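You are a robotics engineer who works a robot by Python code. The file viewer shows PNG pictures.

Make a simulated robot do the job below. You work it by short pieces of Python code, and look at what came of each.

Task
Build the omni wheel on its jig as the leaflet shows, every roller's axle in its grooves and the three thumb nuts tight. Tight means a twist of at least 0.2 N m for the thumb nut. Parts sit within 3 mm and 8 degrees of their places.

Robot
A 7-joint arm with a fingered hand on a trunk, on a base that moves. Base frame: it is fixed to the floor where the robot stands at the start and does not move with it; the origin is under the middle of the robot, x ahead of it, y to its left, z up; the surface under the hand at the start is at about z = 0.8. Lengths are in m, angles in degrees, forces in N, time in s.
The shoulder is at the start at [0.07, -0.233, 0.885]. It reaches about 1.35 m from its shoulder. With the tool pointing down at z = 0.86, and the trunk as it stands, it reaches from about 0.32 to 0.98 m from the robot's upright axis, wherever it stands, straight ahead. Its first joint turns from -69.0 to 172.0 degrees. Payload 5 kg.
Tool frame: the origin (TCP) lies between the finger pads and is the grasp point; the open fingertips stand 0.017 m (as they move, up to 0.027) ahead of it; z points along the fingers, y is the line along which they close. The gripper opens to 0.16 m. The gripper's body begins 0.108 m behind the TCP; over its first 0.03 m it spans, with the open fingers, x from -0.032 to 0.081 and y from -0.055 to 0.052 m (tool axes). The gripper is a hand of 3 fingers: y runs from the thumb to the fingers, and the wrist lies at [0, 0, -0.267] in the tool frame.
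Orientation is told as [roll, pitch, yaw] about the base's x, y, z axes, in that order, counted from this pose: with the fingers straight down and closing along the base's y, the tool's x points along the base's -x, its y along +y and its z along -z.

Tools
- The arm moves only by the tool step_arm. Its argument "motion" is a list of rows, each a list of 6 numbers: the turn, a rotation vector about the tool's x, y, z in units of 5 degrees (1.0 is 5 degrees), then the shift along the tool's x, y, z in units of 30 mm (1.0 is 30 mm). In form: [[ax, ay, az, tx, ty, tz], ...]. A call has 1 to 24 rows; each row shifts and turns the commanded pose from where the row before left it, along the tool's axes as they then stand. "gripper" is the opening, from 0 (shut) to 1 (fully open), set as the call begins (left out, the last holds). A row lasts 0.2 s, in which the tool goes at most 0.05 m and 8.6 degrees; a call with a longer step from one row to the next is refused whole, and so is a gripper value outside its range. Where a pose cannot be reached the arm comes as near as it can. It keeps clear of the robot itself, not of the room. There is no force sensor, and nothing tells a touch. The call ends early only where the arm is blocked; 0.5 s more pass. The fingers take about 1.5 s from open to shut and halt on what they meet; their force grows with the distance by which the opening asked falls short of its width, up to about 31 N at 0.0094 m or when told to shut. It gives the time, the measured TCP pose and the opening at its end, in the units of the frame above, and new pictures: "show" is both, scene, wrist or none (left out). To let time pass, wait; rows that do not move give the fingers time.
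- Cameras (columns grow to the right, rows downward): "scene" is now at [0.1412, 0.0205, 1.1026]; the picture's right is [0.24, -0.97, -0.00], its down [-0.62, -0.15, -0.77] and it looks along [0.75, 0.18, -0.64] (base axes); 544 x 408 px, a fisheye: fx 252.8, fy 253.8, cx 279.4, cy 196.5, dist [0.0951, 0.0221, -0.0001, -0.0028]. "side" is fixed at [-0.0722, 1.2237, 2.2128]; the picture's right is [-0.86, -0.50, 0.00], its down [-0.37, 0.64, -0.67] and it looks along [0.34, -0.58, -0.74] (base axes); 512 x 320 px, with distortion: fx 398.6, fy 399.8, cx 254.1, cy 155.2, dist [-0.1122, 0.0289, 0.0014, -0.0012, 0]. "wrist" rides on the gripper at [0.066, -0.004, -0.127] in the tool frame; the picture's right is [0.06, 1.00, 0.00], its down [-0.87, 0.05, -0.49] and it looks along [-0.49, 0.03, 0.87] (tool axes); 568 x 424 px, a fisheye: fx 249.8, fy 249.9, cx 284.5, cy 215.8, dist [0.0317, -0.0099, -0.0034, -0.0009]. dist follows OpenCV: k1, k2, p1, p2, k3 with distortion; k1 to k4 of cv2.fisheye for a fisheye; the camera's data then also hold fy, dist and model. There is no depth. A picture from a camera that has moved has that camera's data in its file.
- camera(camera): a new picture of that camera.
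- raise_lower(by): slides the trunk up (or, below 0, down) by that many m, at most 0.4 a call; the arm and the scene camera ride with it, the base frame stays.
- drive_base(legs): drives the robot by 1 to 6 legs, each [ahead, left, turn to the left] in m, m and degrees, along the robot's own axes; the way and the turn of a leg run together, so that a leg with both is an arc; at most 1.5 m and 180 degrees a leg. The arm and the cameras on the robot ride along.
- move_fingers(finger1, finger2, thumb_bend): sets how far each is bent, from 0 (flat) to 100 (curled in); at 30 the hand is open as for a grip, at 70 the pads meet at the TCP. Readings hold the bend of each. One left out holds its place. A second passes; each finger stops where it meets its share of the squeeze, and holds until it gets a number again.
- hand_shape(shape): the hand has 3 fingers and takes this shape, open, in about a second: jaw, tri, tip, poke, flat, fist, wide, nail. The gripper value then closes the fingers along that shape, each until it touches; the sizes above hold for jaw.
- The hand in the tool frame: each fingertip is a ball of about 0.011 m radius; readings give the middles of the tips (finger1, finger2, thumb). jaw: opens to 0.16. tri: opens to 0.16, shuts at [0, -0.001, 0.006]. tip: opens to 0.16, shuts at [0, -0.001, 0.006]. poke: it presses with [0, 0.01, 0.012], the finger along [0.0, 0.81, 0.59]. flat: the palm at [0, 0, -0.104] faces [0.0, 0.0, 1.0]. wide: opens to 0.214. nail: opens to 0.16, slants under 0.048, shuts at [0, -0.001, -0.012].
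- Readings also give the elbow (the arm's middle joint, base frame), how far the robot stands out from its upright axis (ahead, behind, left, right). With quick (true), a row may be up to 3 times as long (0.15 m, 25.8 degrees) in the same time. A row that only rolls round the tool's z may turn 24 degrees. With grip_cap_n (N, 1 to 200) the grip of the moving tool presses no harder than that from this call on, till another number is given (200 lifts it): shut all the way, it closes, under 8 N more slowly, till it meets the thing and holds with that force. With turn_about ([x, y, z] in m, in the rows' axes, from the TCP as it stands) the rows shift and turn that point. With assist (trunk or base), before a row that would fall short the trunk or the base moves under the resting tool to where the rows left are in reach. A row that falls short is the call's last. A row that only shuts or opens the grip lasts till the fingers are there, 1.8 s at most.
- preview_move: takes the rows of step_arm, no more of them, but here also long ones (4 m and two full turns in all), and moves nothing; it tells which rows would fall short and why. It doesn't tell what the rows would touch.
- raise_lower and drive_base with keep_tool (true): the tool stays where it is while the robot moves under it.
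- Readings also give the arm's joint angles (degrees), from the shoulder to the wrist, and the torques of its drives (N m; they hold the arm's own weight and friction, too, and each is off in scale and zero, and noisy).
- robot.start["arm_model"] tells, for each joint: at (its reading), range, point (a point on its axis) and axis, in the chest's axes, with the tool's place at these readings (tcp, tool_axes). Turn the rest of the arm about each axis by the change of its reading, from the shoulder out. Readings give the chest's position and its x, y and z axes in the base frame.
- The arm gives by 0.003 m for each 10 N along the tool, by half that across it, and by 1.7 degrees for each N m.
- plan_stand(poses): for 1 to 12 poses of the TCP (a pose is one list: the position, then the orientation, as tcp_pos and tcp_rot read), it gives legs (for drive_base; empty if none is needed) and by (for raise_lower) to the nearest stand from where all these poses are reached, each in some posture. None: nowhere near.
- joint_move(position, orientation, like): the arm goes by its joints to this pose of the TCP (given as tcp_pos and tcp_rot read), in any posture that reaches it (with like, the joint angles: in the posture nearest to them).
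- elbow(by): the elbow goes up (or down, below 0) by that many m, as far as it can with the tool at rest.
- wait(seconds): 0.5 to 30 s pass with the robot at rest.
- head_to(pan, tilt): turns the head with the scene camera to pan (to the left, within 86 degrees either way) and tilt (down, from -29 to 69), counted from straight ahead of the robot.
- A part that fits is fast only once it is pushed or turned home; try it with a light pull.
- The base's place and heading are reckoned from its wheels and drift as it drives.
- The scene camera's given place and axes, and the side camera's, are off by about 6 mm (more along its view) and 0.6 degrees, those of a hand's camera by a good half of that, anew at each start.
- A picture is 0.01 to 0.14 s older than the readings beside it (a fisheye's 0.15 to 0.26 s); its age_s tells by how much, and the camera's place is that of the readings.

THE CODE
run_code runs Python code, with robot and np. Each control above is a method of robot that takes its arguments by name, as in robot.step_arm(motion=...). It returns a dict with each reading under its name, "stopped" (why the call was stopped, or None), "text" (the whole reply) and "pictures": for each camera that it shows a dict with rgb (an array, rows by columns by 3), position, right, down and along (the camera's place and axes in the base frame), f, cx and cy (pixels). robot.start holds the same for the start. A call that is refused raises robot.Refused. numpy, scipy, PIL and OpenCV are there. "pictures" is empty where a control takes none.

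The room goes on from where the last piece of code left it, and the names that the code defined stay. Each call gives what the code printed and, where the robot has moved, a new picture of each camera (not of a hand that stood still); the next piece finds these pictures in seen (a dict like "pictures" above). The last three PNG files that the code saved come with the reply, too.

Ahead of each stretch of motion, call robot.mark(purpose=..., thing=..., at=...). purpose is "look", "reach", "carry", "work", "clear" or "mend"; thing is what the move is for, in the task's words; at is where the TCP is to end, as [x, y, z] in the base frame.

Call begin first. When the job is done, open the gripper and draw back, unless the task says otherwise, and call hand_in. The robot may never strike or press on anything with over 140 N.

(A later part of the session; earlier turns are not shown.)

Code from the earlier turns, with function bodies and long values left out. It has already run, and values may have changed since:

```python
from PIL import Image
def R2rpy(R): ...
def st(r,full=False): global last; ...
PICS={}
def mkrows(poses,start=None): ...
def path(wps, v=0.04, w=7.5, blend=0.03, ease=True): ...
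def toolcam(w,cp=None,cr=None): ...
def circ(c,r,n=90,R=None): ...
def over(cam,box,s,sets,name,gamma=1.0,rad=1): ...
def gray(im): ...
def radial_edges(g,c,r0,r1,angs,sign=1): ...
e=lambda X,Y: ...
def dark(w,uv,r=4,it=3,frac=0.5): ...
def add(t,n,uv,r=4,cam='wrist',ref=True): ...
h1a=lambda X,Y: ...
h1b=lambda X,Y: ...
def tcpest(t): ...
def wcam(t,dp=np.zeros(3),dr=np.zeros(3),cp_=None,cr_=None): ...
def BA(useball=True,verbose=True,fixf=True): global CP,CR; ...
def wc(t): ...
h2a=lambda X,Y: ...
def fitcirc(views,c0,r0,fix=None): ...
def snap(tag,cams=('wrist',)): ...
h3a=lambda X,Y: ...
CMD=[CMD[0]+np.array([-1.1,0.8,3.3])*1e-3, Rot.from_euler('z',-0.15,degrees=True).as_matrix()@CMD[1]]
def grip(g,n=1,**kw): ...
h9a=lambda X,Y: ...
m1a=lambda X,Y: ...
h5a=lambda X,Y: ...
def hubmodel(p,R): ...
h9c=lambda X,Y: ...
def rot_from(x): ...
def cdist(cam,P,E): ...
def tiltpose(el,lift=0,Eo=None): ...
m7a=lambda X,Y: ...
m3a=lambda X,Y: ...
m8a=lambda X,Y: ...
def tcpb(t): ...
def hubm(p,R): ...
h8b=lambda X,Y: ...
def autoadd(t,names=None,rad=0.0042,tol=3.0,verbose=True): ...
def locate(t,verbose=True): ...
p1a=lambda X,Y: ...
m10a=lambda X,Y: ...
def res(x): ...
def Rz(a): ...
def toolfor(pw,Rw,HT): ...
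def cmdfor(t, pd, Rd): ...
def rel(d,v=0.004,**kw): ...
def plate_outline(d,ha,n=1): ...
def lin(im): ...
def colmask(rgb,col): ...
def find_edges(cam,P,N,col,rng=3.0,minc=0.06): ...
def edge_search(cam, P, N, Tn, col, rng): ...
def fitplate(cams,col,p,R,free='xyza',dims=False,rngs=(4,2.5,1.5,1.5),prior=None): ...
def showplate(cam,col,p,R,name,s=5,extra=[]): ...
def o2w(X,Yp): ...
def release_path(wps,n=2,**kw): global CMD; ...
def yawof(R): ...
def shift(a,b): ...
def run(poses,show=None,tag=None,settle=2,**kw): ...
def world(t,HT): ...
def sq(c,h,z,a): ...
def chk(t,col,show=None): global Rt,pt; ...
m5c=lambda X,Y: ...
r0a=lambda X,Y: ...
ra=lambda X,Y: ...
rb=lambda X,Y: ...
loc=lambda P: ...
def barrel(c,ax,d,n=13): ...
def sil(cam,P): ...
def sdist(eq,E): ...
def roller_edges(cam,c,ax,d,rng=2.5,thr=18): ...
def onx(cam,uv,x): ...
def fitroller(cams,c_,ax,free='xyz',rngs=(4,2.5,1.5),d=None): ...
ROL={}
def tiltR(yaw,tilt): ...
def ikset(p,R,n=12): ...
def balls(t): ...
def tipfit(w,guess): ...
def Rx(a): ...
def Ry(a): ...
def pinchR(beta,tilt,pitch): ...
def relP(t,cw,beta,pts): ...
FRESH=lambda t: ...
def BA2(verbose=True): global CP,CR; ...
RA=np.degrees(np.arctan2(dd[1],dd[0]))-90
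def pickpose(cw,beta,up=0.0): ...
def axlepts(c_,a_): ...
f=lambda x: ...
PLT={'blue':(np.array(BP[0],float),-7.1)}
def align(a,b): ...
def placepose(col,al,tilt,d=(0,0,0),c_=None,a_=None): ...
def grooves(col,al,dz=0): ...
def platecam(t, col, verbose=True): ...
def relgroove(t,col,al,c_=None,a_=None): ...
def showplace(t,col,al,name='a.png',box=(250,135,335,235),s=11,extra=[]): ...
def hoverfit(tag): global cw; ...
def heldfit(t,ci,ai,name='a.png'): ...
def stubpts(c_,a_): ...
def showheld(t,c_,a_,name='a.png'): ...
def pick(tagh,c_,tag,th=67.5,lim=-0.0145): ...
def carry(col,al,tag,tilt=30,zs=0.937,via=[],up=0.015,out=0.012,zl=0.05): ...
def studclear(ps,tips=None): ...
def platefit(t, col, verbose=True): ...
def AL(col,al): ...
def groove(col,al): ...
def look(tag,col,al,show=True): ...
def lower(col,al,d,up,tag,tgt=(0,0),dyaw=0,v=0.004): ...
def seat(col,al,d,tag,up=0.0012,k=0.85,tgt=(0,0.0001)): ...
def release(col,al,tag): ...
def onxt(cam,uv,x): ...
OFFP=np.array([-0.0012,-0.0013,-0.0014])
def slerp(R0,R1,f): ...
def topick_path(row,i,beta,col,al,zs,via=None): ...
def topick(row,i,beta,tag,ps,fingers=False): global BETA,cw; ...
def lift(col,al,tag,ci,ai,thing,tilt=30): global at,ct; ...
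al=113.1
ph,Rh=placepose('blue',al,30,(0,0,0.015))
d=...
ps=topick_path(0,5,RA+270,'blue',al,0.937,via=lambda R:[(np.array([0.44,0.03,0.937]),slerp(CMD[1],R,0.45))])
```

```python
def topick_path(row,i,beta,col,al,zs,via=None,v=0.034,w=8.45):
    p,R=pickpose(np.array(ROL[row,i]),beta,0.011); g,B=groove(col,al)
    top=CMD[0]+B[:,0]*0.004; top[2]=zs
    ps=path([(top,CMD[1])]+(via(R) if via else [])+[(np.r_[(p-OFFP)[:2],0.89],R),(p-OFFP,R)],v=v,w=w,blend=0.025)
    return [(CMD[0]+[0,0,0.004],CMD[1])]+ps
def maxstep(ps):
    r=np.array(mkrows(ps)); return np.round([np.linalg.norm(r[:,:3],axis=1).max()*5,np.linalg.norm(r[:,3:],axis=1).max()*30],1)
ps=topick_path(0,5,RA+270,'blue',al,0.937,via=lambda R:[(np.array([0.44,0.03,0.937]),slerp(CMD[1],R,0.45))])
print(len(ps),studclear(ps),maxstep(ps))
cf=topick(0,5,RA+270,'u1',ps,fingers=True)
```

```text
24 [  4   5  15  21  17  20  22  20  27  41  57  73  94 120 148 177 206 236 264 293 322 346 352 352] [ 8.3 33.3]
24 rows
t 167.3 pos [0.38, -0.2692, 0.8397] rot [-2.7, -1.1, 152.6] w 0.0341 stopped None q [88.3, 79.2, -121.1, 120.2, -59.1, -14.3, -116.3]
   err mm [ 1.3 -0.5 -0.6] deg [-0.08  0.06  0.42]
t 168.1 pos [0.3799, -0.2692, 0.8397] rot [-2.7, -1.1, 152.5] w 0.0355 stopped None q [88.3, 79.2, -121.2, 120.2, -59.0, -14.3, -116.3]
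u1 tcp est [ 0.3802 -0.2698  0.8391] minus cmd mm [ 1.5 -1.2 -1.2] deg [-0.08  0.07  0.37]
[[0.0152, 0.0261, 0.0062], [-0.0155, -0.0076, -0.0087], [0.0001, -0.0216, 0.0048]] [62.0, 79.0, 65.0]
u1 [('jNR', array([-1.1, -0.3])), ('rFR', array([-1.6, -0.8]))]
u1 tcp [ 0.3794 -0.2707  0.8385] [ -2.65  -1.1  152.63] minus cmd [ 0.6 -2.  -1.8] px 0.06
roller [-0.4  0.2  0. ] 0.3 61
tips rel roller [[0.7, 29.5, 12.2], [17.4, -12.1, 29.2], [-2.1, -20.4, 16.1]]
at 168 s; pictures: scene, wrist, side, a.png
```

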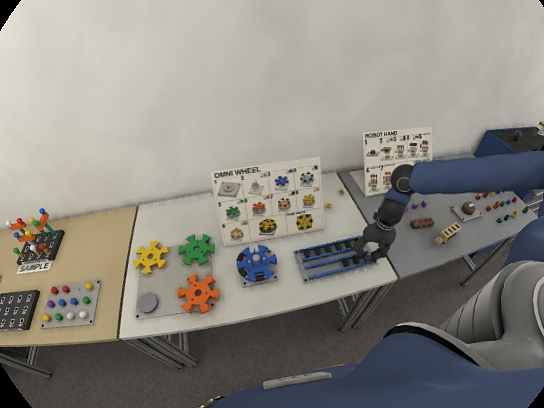

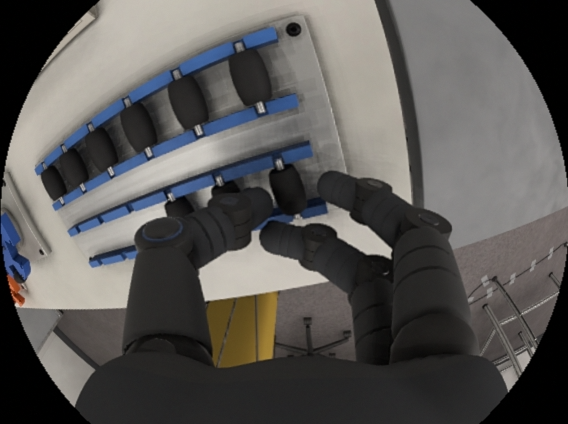

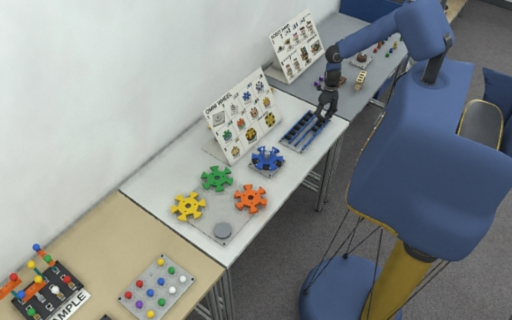

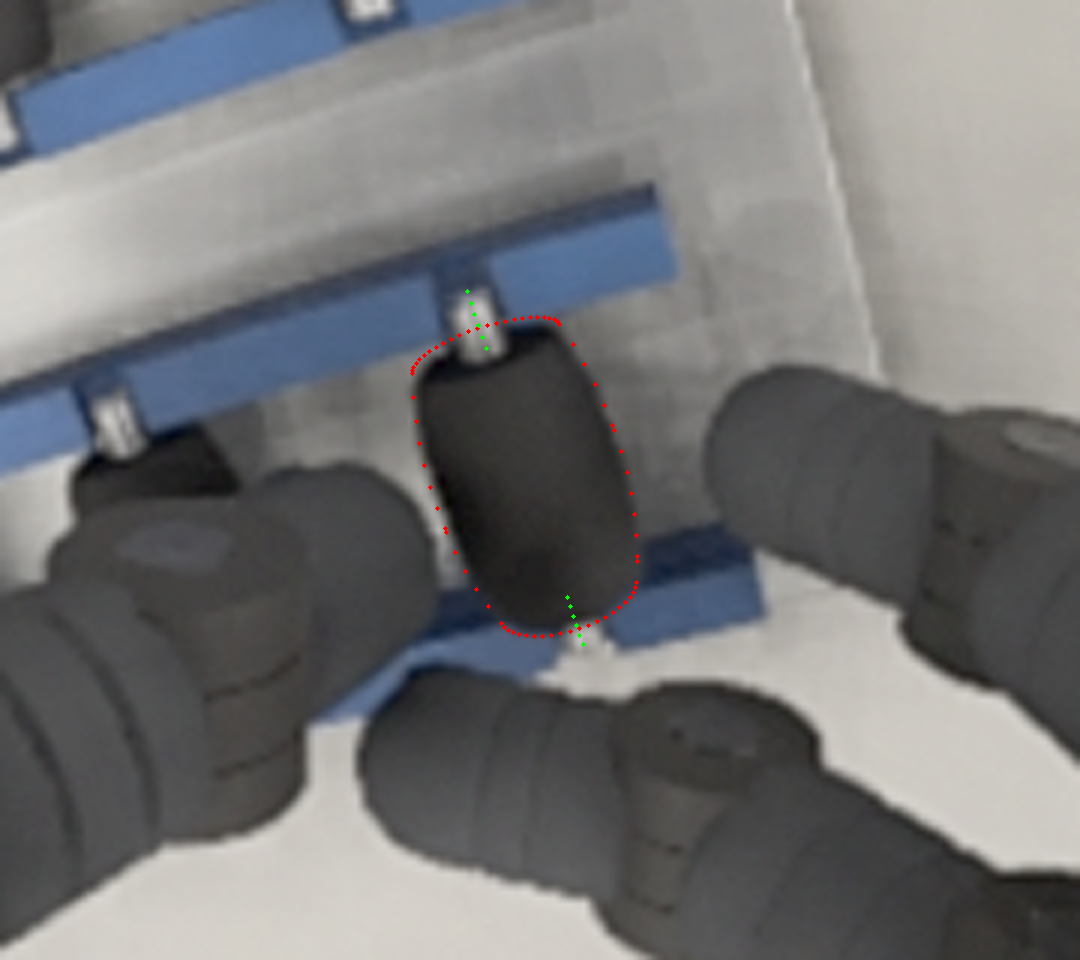

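```python
CIN=np.array([0.0081,-0.0010,0.0095])
ci,ai=pick('u1',cf,'u2')
al=233.1
lift('blue',al,'u3',ci,ai,'roller to the near right notch of the blue plate')
```

```text
move mm [ -2.1   1.7 -10.3]
t 169.2 pos [0.3776, -0.2684, 0.8288] rot [-2.7, -1.1, 152.5] w 0.0353 stopped None q [87.2, 78.7, -121.4, 119.8, -57.9, -14.9, -116.4]
   err mm [ 0.9 -1.4 -1.2] deg [-0.08  0.06  0.32]
t 170.4 pos [0.3778, -0.2681, 0.8289] rot [-2.7, -1.1, 152.5] w 0.0255 stopped None q [87.2, 78.7, -121.4, 119.8, -57.8, -14.9, -116.4]
[[0.0147, 0.0185, 0.0085], [-0.0155, -0.0076, -0.0087], [-0.0005, -0.0187, 0.005]] [65.0, 79.0, 66.0]
u2 tcp est [ 0.3779 -0.2676  0.8294] minus cmd mm [ 1.3 -0.6 -0.6] deg [-0.03  0.04  0.34]
u2 [('jNR', array([-1.1,  0.1])), ('rFR', array([-1. , -0.1]))]
u2 tcp [ 0.3777 -0.2683  0.8286] [ -2.7   -1.08 152.63] minus cmd [ 1.  -1.4 -1.4] px 0.07
tips rel roller [[0.4, 19.9, 0.3], [19.4, -14.3, 19.3], [1.4, -20.1, 5.8]]
in hand [ 8.  -0.2  9.8] [-0.935  0.354  0.001]
t 171.9 pos [0.3768, -0.2685, 0.841] rot [-2.7, -1.0, 152.6] w 0.025 stopped None q [88.0, 79.3, -120.6, 120.7, -59.4, -14.5, -115.9]
   err mm [ 0.1 -1.5 -1. ] deg [-0.13 -0.03  0.42]
u3 tcp est [ 0.3768 -0.2685  0.8409] minus cmd mm [ 0.2 -1.5 -1.1] deg [-0.08 -0.01  0.48]
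[[0.0147, 0.0185, 0.0085], [-0.0141, -0.0056, -0.0067], [0.0001, -0.0178, 0.005]] [65.0, 79.0, 68.0]
free fit [ 6.6   0.93 13.66] [-0.926  0.375 -0.042] 0.19 56
xy fit [ 7.16  0.84 12.19] 0.39 55
-> [ 8.04  0.73 10.19]
at 172 s; pictures: scene, wrist, side, a.png, b.png
```

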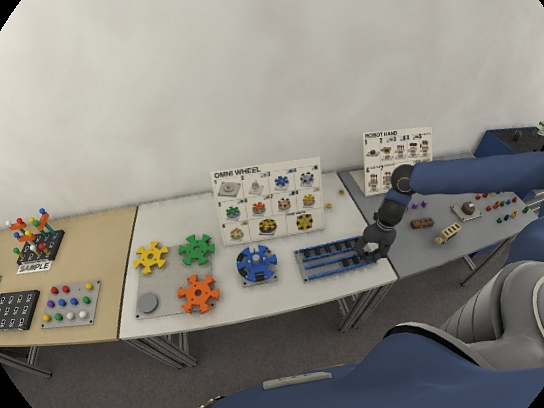

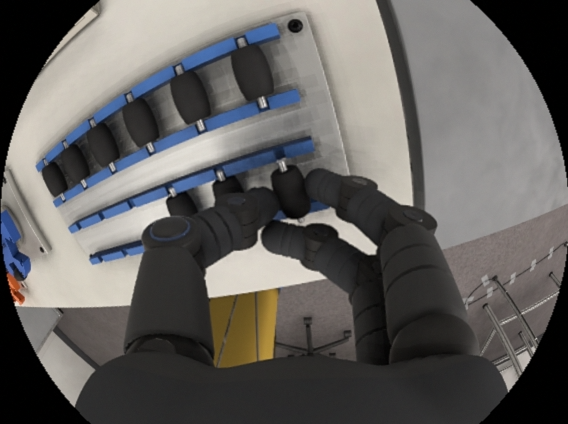

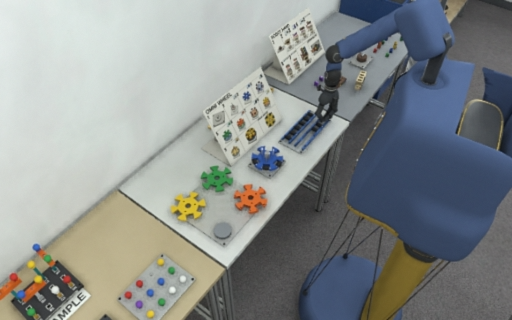

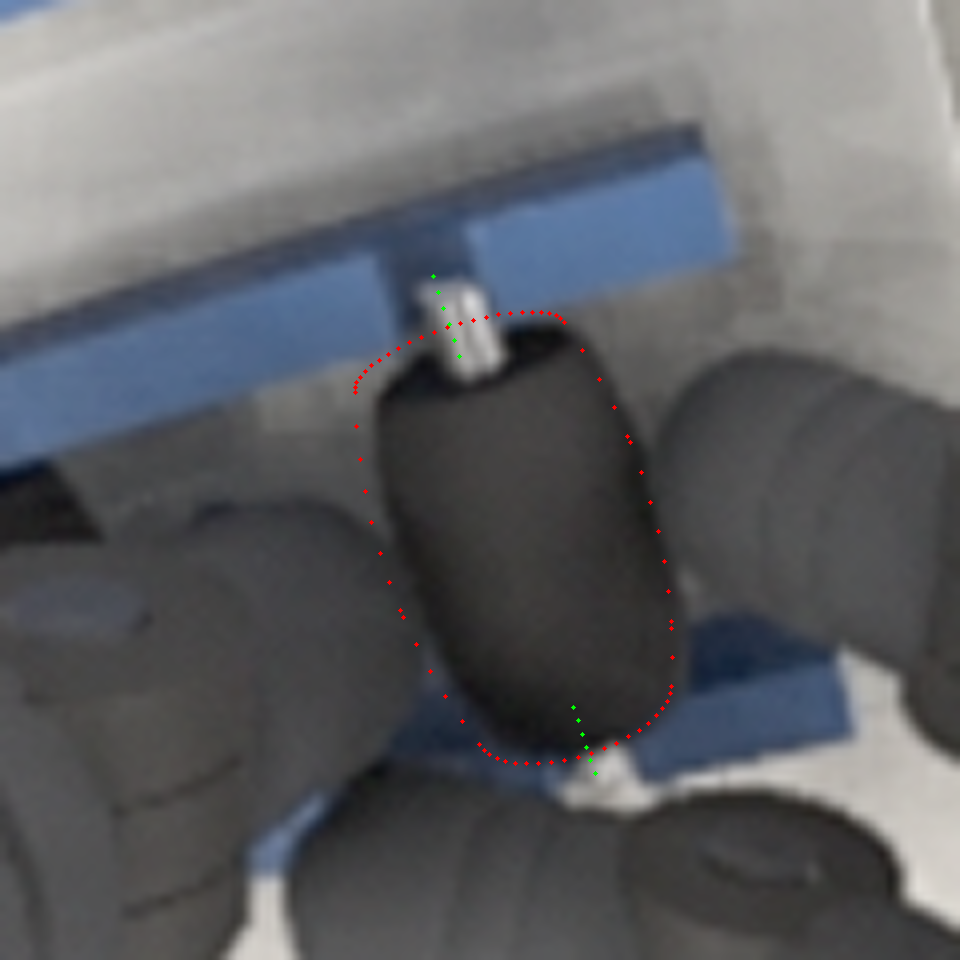

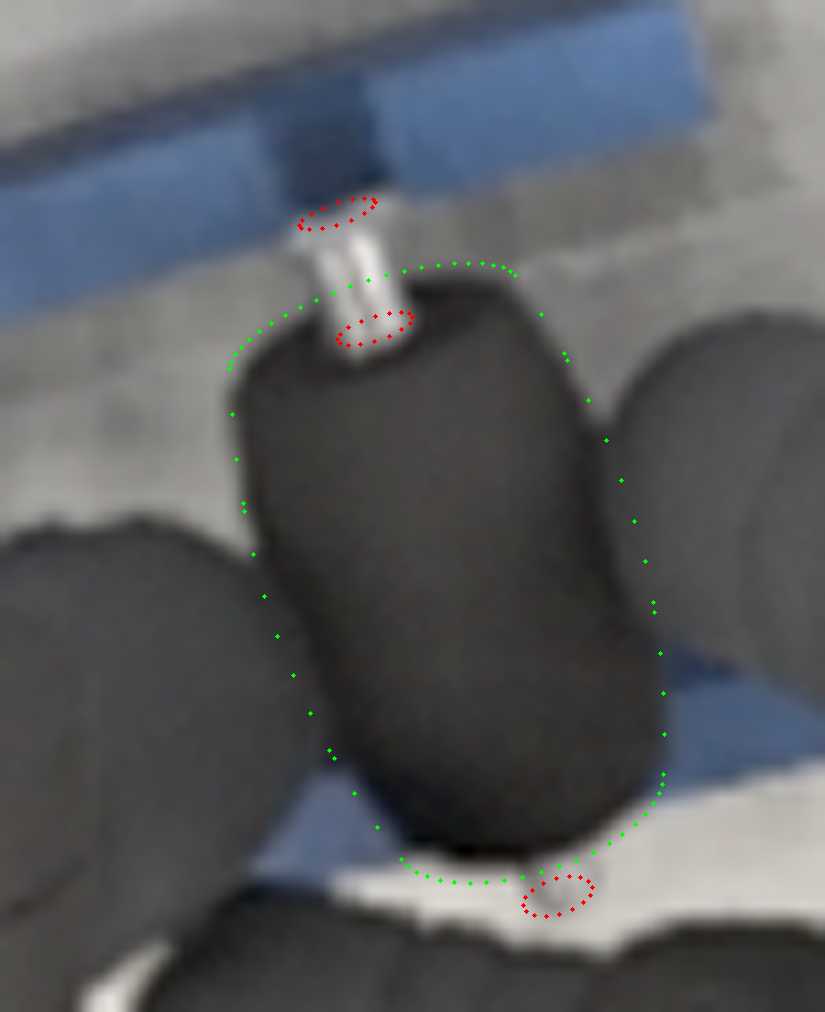

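```python
OFF=np.array([-0.0015,-0.0012,-0.0015])
ps=carry('blue',al,'u4',zs=0.905,out=0.02,zl=0.03); print(len(ps),studclear(ps),maxstep(ps))
tx=robot.preview_move(motion=mkrows(ps))['text']; print(tx); assert 'every row is in reach' in tx
run(ps,tag='u4'); d,a=look('u4','blue',al)
```

```text
16 [352 344 318 291 264 238 211 184 158 131 105  79  54  31  13   6] [ 3.2 27.1]
every row is in reach
fingertips at the last pose, as now bent (base frame): [[0.45, 0.059, 0.854], [0.447, 0.088, 0.884], [0.468, 0.086, 0.877]]
t 175.6 pos [0.4532, 0.0765, 0.872] rot [-28.4, -10.2, 125.5] w 0.0249 stopped None q [77.9, 59.8, -114.4, 131.1, -32.3, -29.8, -72.8]
   err mm [-2.  -1.  -2.8] deg [-0.01 -0.07  0.48]
u4 tcp est [0.4535 0.0769 0.8726] minus cmd mm [-1.7 -0.5 -2.2] deg [ 0.01 -0.09  0.51]
u4 tcp-cmd [-0.9 -0.6 -2.7] plate d [-0.6   0.14] ang -6.69 n 75 med px 0.11
u4 roller - groove (out, along, up) mm [-0.33  0.28 13.83] yaw 0.35 pitch -0.03
[[0.0147, 0.0185, 0.0085], [-0.0141, -0.0056, -0.0067], [0.0001, -0.0178, 0.005]]
at 176 s; pictures: scene, wrist, side, a.png
```

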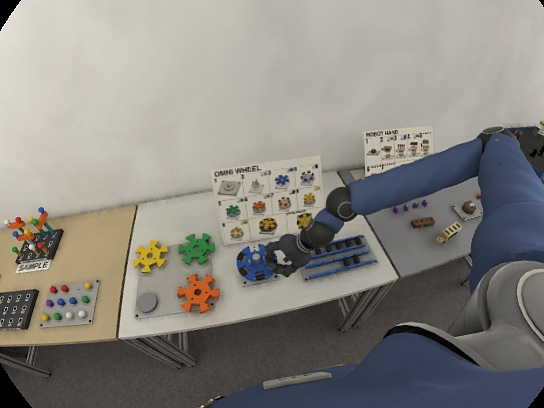

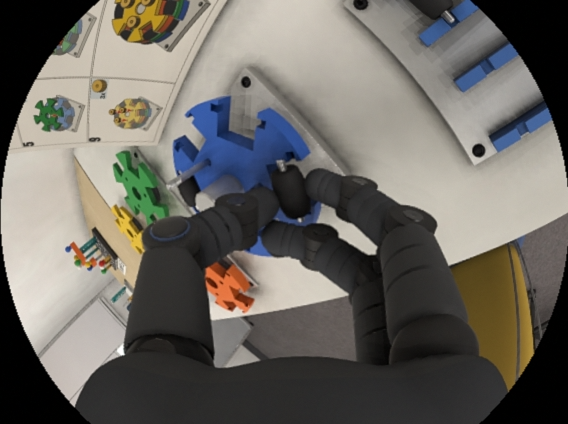

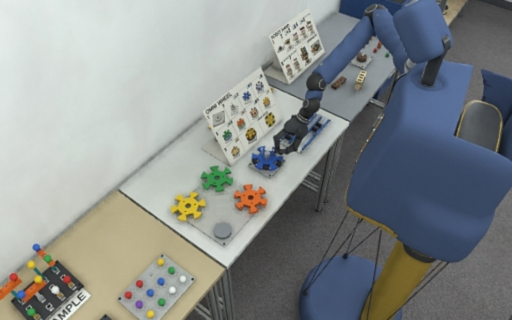

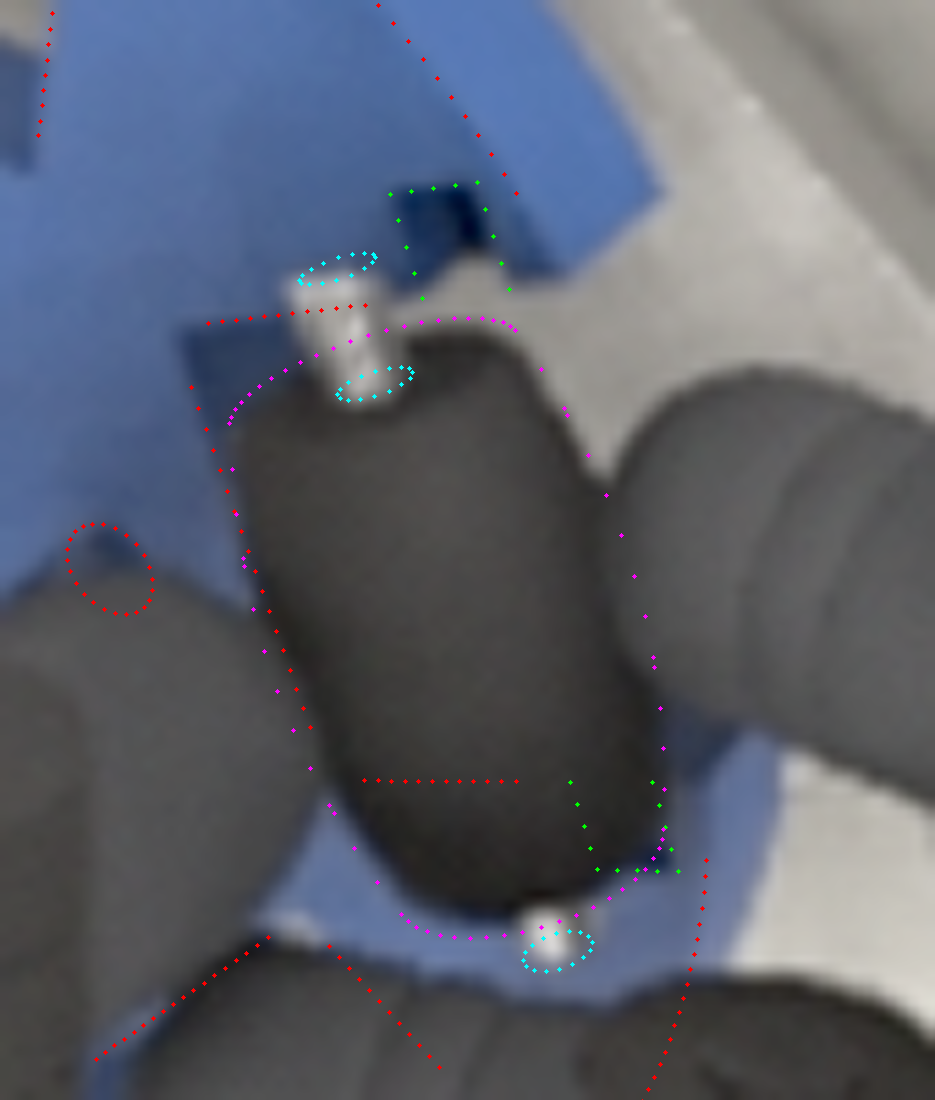

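```python
import shutil
d,a=lower('blue',al,d,0.0070,'u5',tgt=(0.0001,0.0002),dyaw=-0.2); shutil.copy('a.png','b.png')
if np.abs(d[:2]).max()<0.0013: d,a=seat('blue',al,d,'u6',k=0.6,tgt=(0.0001,0.0001))
```

```text
t 176.7 pos [0.4525, 0.0758, 0.866] rot [-28.4, -10.3, 125.0] w 0.0249 stopped None q [77.1, 59.7, -114.4, 130.7, -31.5, -30.3, -73.1]
   err mm [-2.4 -1.4 -2. ] deg [ 0.07 -0.01  0.18]
u5 tcp est [0.4532 0.0763 0.8661] minus cmd mm [-1.7 -0.9 -1.8] deg [ 0.11 -0.04  0.19]
u5 tcp-cmd [-1.3 -0.5 -2.5] plate d [-0.53  0.2 ] ang -6.68 n 76 med px 0.16
u5 roller - groove (out, along, up) mm [ 0.34 -0.19  7.22] yaw -0.16 pitch -0.05
[[0.0147, 0.0185, 0.0085], [-0.0141, -0.0056, -0.0067], [0.0001, -0.0178, 0.005]]
t 177.8 pos [0.4525, 0.0777, 0.8589] rot [-28.4, -10.3, 125.0] w 0.0249 stopped None q [76.5, 59.5, -114.4, 130.3, -30.9, -30.5, -73.7]
   err mm [-2.6  0.5 -3. ] deg [ 0.07 -0.01  0.18]
u6 tcp est [0.4529 0.0773 0.8596] minus cmd mm [-2.3  0.1 -2.3] deg [ 0.04 -0.02  0.24]
u6 tcp-cmd [-1.3 -0.5 -2.1] plate d [-0.51  0.37] ang -6.79 n 74 med px 0.12
u6 roller - groove (out, along, up) mm [0.36 0.2  1.57] yaw -0.04 pitch -0.01
[[0.0147, 0.0185, 0.0085], [-0.0141, -0.0056, -0.0067], [0.0001, -0.0178, 0.005]]
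at 178 s; pictures: scene, wrist, side, b.png, a.png
```

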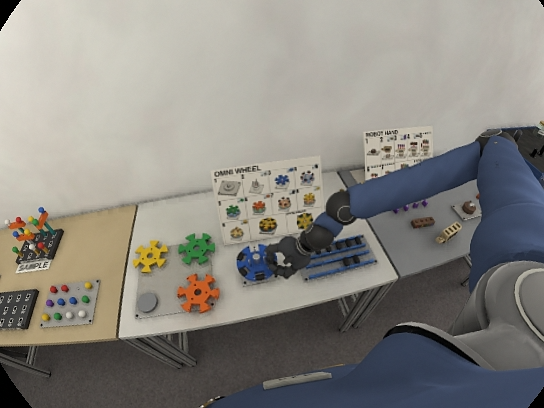

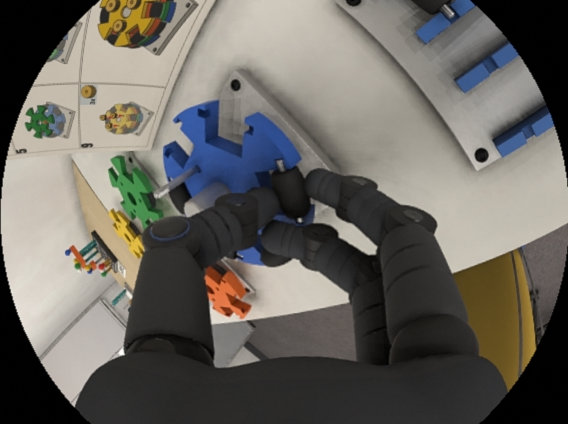

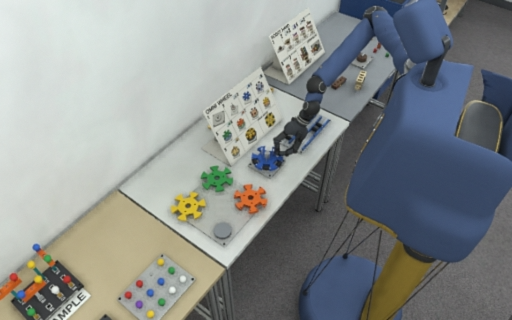

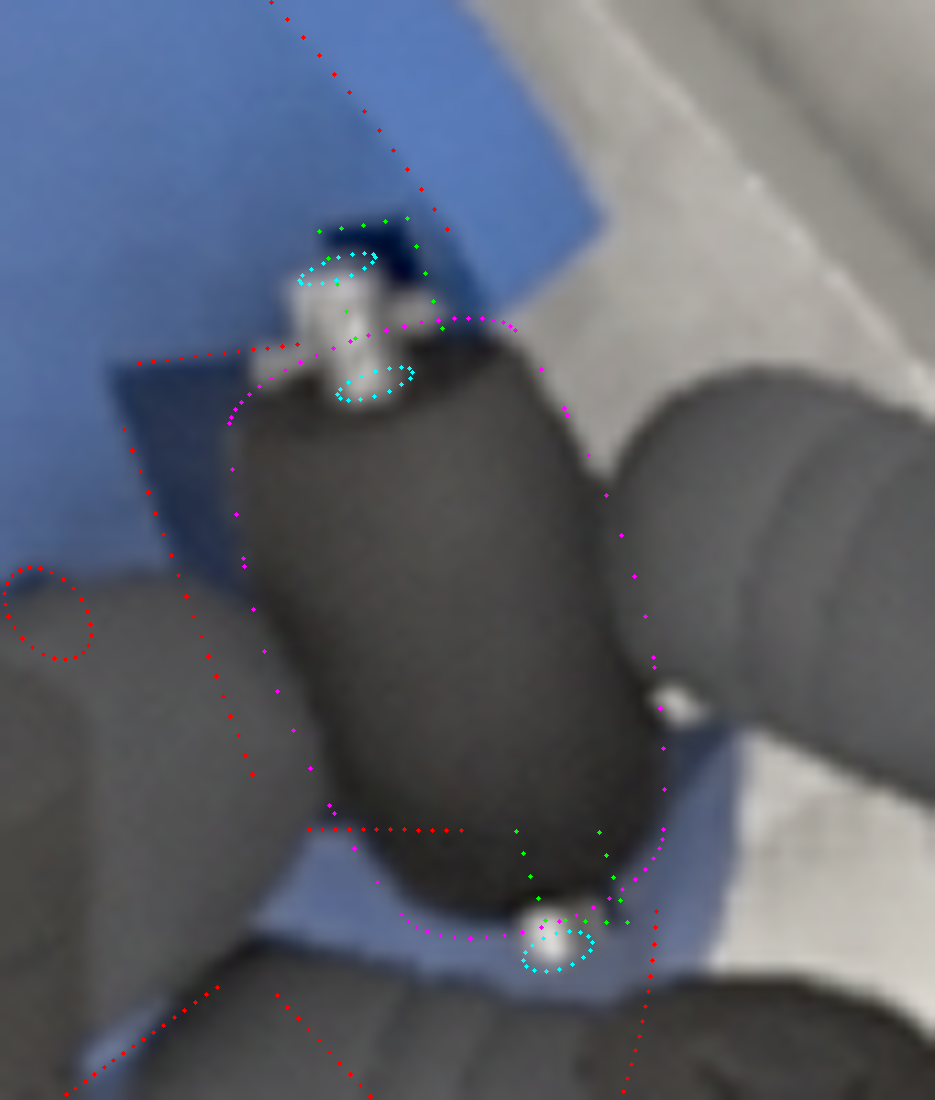

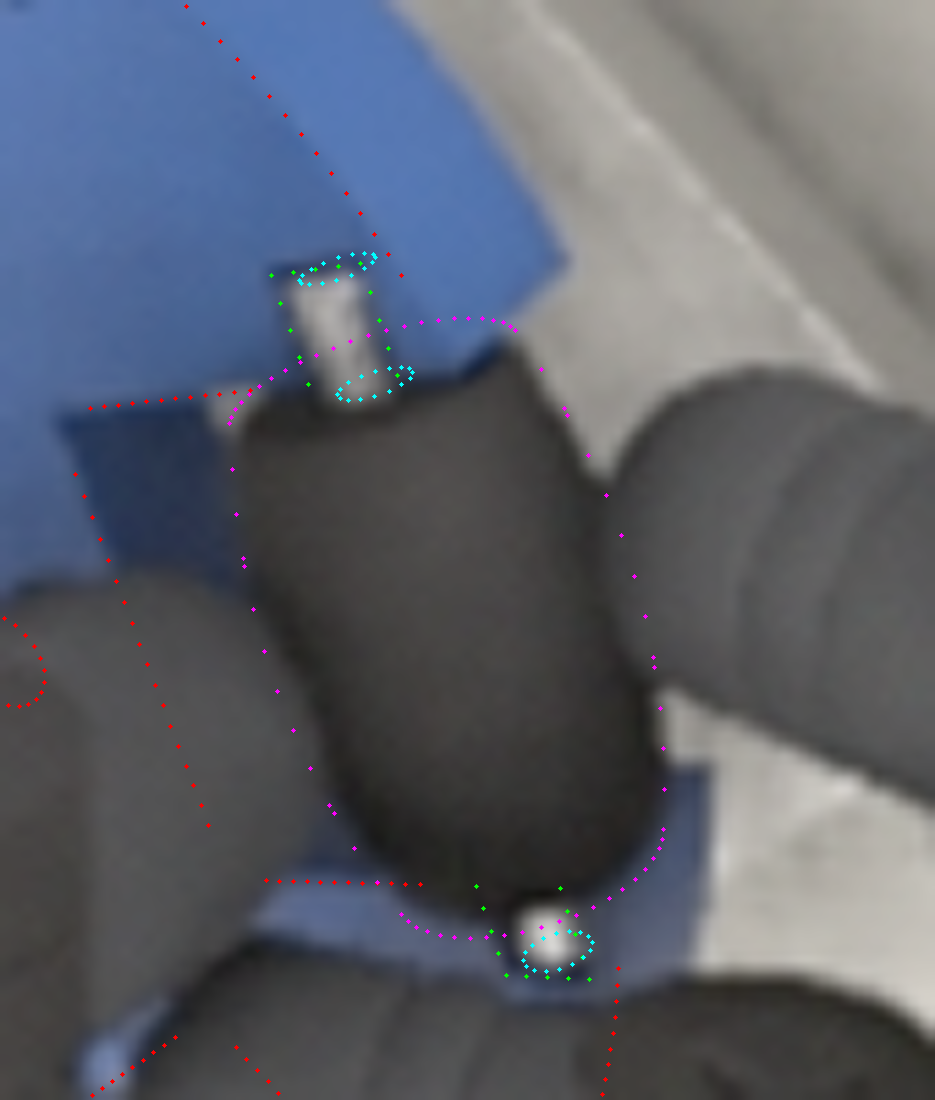

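```python
release('blue',al,'u7'); shutil.copy('a.png','b.png')
assert last['fingertips'][0][1]>0.023
OFFP=np.array([0.0008,-0.0016,-0.0014])
ps=topick_path(0,4,RA+270,'blue',al,0.905)
print(len(ps),studclear(ps),maxstep(ps))
cf=topick(0,4,RA+270,'v1',ps,fingers=True)
```

```text
t 179.0 pos [0.4525, 0.0778, 0.8591] rot [-28.4, -10.3, 125.0] w 0.0339 stopped None q [76.5, 59.5, -114.4, 130.3, -30.9, -30.5, -73.7]
u7 tcp est [0.4529 0.0774 0.8598] minus cmd mm [-2.2  0.2 -2.1] deg [ 0.05 -0.02  0.24]
u7 tcp-cmd [-1.8 -0.3 -2.1] plate d [-0.52  0.3 ] ang -6.74 n 72 med px 0.11
u7 roller - groove (out, along, up) mm [ 0.38 -0.46  1.58] yaw -0.1 pitch 0.01
[[0.0144, 0.027, 0.0069], [-0.0142, -0.0068, -0.008], [0.0003, -0.0187, 0.0053]]
14 [  5   7  19  48  80 112 145 177 210 244 277 304 310 310] [ 4.4 33.4]
14 rows
t 182.3 pos [0.382, -0.2273, 0.8385] rot [-2.9, -0.9, 152.5] w 0.0351 stopped None q [88.4, 75.9, -121.0, 123.2, -59.7, -16.0, -110.3]
   err mm [ 0.3 -1.6 -1.8] deg [ 0.01 -0.21  0.32]
t 183.1 pos [0.3821, -0.227, 0.8387] rot [-2.9, -0.9, 152.5] w 0.036 stopped None q [88.4, 75.9, -121.0, 123.2, -59.6, -16.0, -110.3]
v1 tcp est [ 0.3823 -0.2265  0.8386] minus cmd mm [ 0.6 -0.8 -1.7] deg [-0.01 -0.2   0.35]
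[[0.0147, 0.0272, 0.0072], [-0.0142, -0.0068, -0.008], [-0.0004, -0.0224, 0.0049]] [62.0, 79.0, 65.0]
v1 [('jNR', array([-0.6,  0.3])), ('rFR', array([-1.5,  0.3]))]
v1 tcp [ 0.3822 -0.2275  0.8384] [ -2.85  -0.89 152.54] minus cmd [ 0.5 -1.9 -1.9] px 0.03
roller [-0.2  0.4  0. ] 0.3 66
tips rel roller [[4.0, 30.1, 10.9], [18.9, -11.1, 28.2], [0.5, -21.4, 15.9]]
at 183 s; pictures: scene, wrist, side, b.png, a.png
```

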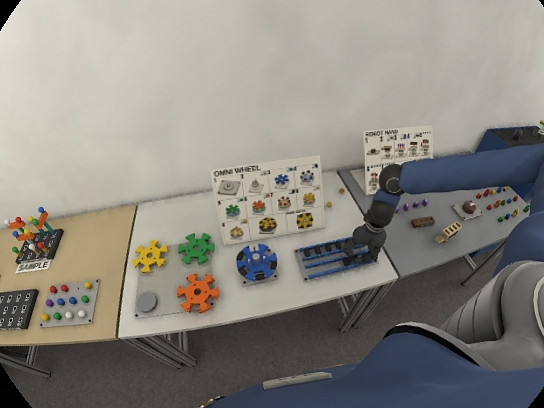

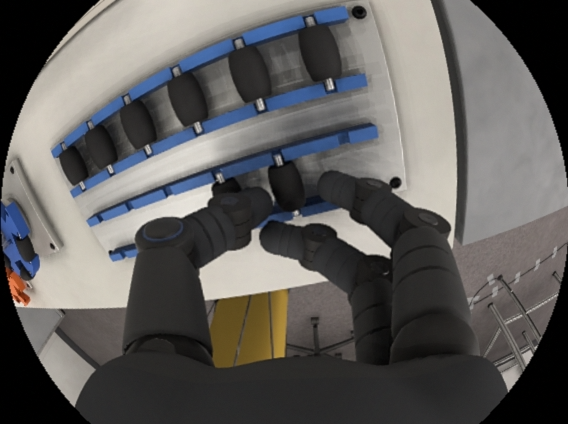

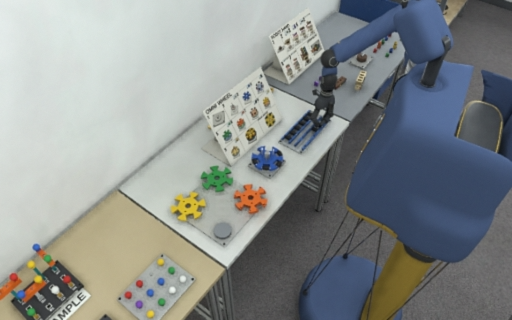

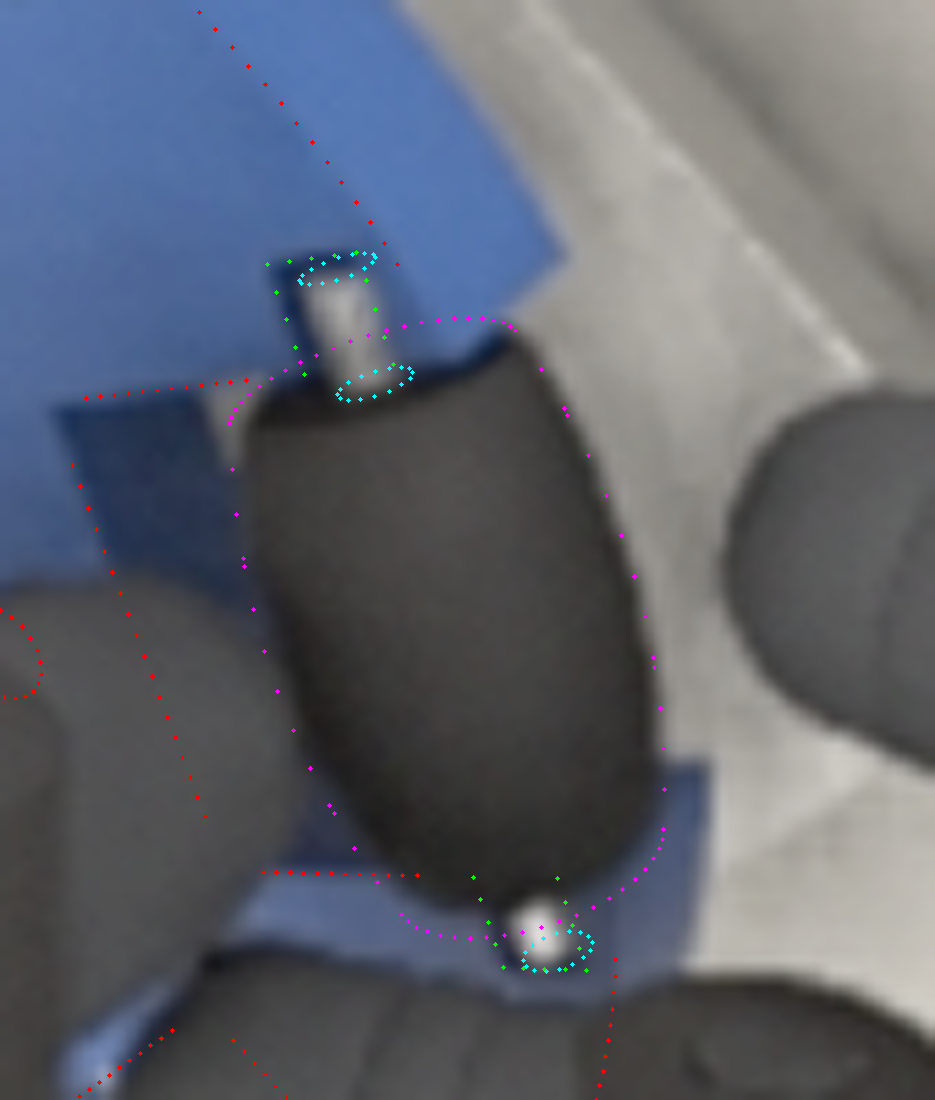

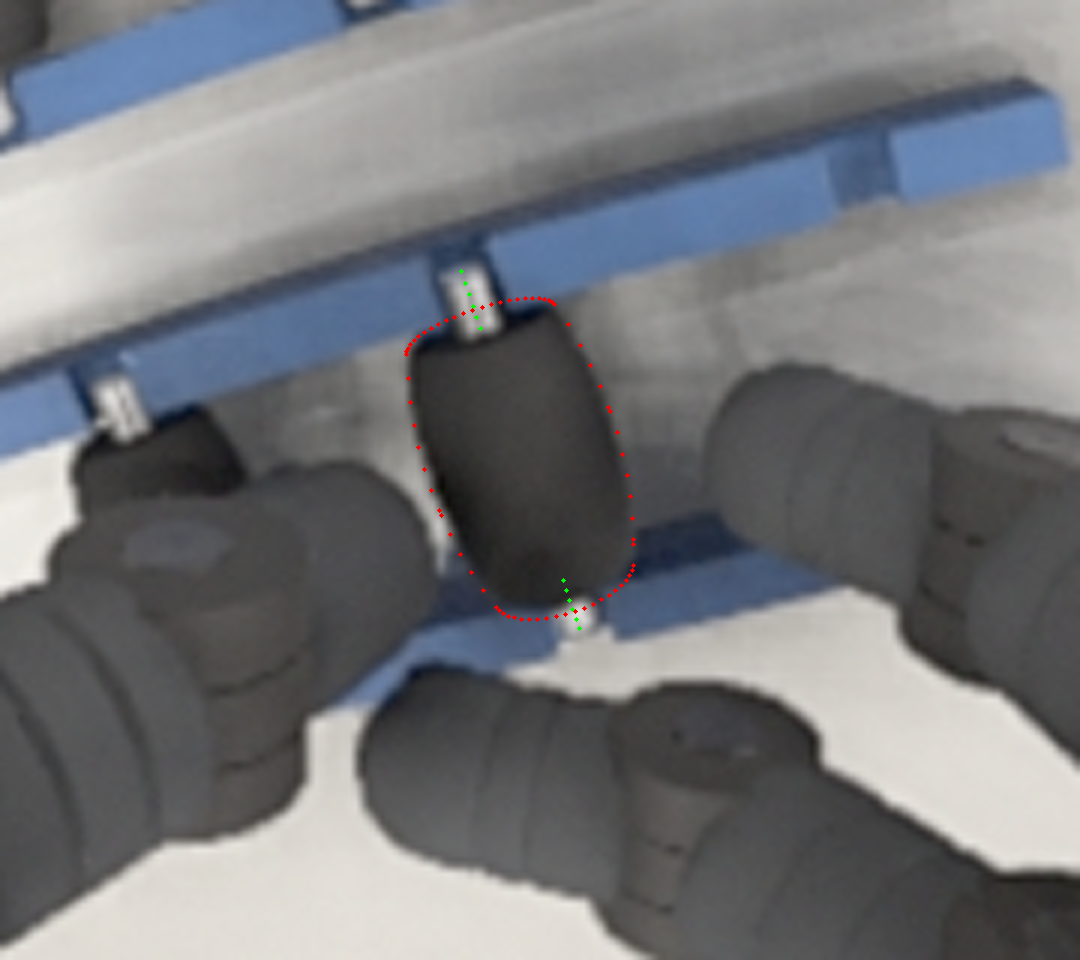

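```python
cam=toolcam(PICS['u6']['wrist']); cam2=toolcam(PICS['u7']['wrist'])
box=(290,150,470,300)
Image.fromarray(np.vstack([over(cam,box,4,[],None,0.5),over(cam2,box,4,[],None,0.5)])).save('a.png')
for uv in ((357,182),(415,214),(368,184),(428,219)):
    print(uv,[np.round(onxt(cam,uv,x)*1e3,1).tolist() for x in (0.025,0.027,0.029)])
LB=np.array([0.632,0.22,0.80]); LU=np.array([0.577,-0.19,0.80])-LB; LV=np.array([0.778,0.20,1.065])-LB
LN=np.cross(LU,LV); LN/=np.linalg.norm(LN); LN*=np.sign(LN[2]); print(LN)
def leafdist(P):
    P=np.atleast_2d(P)-LB; A=np.c_[LU,LV]; uv=np.clip(np.linalg.lstsq(A,P.T,rcond=None)[0],0,1); D=P-(A@uv).T
    return np.linalg.norm(D,axis=1)*np.where(P@LN<0,1,1)
HS=np.array([[0.015,0.027,0.007,0.011],[0.015,0.045,-0.013,0.0135],[0.015,0.062,-0.048,0.015],[-0.015,0.05,-0.05,0.015],[0.015,0.042,-0.11,0.016],[-0.015,0.042,-0.11,0.016],[0,0.01,-0.135,0.047],[0.072,-0.007,-0.14,0.03],[0.05,0.02,-0.135,0.035],[0,0,-0.2,0.05],[0,0,-0.267,0.055],[0,-0.056,-0.05,0.017]])
def handclear(p,R): return np.round((leafdist(HS[:,:3]@R.T+p)-HS[:,3])*1e3).astype(int)
for col,al_,tl in (('blue',293.1,30),('blue',293.1,25),('blue',353.1,27),('blue',353.1,22),('blue',353.1,18)):
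    print(al_,tl,handclear(*placepose(col,al_,tl)))
PLT['orange']=(PLT['blue'][0]+[0,0,0.0215],23.1)
for al_ in (23.1,323.1):
    for tl in (30,24): print(al_,tl,handclear(*placepose('orange',al_,tl)))
```

```text
(357, 182) [[25.0, 36.3, -8.8], [27.0, 34.4, -14.2], [29.0, 32.6, -19.7]]
(415, 214) [[25.0, 56.1, -43.5], [27.0, 53.4, -47.5], [29.0, 50.7, -51.4]]
(368, 184) [[25.0, 42.4, -10.4], [27.0, 40.3, -15.7], [29.0, 38.2, -21.1]]
(428, 219) [[25.0, 61.3, -47.6], [27.0, 58.3, -51.4], [29.0, 55.4, -55.2]]
[-0.8662  0.1162  0.486 ]
293.1 30 [ 73  69  68 101  86 114  84  41  47  97 105 119]
293.1 25 [ 74  71  73 105  93 121  92  50  55 109 120 121]
353.1 27 [ 33  15  -2  20  18  29  23  32   9  32  30 112]
353.1 22 [ 34  17   4  25  29  39  36  45  22  50  54 117]
353.1 18 [ 34  19   9  30  38  48  46  56  32  65  73 121]
23.1 30 [ 53  34  17  26  39  36  39  82  46  49  47 131]
23.1 24 [ 54  36  23  32  50  47  53  95  60  69  73 136]
323.1 30 [ 55  40  29  59  44  65  47  24  16  53  51 119]
323.1 24 [ 55  43  35  65  56  77  61  38  30  73  77 124]
at 183 s; pictures: a.png
```

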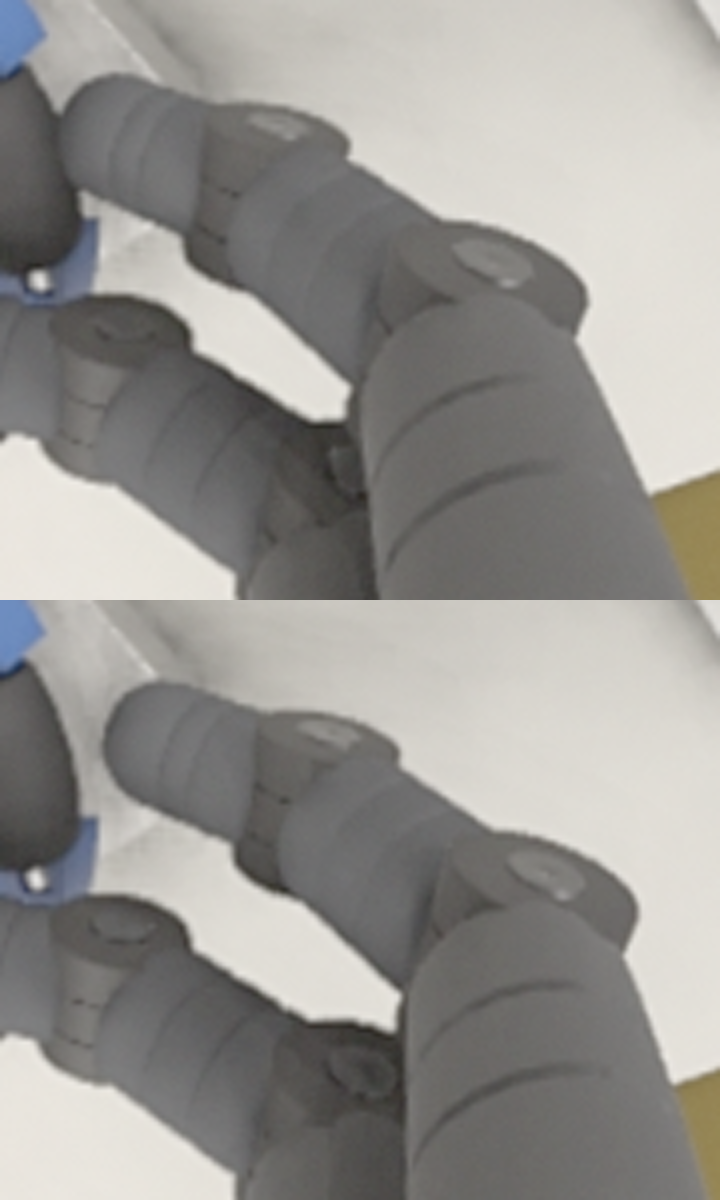

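```python
ci,ai=pick('v1',cf,'v2')
al=293.1
lift('blue',al,'v3',ci,ai,'roller to the right notch of the blue plate',tilt=28)
```

```text
move mm [  0.3   1.3 -10.1]
t 184.4 pos [0.3812, -0.2255, 0.8276] rot [-2.9, -0.9, 152.5] w 0.0357 stopped None q [87.4, 75.4, -121.2, 122.7, -58.6, -16.5, -110.5]
   err mm [-0.8 -1.2 -2.5] deg [ 0.01 -0.21  0.32]
t 185.7 pos [0.3825, -0.2259, 0.8286] rot [-2.9, -0.9, 152.5] w 0.0256 stopped None q [87.4, 75.4, -121.2, 122.6, -58.5, -16.5, -110.6]
[[0.0153, 0.0179, 0.0089], [-0.0142, -0.0068, -0.008], [0.0002, -0.0184, 0.0055]] [66.0, 79.0, 66.0]
v2 tcp est [ 0.3832 -0.2253  0.8285] minus cmd mm [ 1.2 -1.  -1.7] deg [ 0.04 -0.21  0.3 ]
v2 [('jNR', array([-1. , -0.2])), ('rNR', array([-1. , -1.3])), ('rFR', array([-1.9, -0.8]))]
v2 tcp [ 0.3822 -0.2258  0.8287] [ -2.8   -0.8  152.46] minus cmd [ 0.2 -1.5 -1.4] px 0.21
tips rel roller [[0.4, 19.9, 0.1], [19.2, -12.8, 18.6], [1.5, -19.2, 5.5]]
in hand [ 8.5 -0.8 10. ] [-0.934  0.357 -0.004]
t 187.5 pos [0.3823, -0.226, 0.8404] rot [-2.9, -0.9, 152.5] w 0.0254 stopped None q [88.2, 76.0, -120.4, 123.5, -60.1, -16.0, -110.0]
   err mm [ 0.3 -1.7 -1.7] deg [ 0.01 -0.21  0.32]
v3 tcp est [ 0.3823 -0.2254  0.8406] minus cmd mm [ 0.4 -1.1 -1.5] deg [ 0.03 -0.2   0.32]
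[[0.0153, 0.0179, 0.0089], [-0.0142, -0.0068, -0.008], [0.0, -0.0192, 0.0061]] [65.0, 79.0, 67.0]
free fit [ 7.9   0.17 12.7 ] [-0.922  0.384 -0.055] 0.24 53
xy fit [ 7.89  0.24 12.4 ] 0.26 53
-> [ 8.75  0.14 10.4 ]
at 188 s; pictures: scene, wrist, side, a.png, b.png
```

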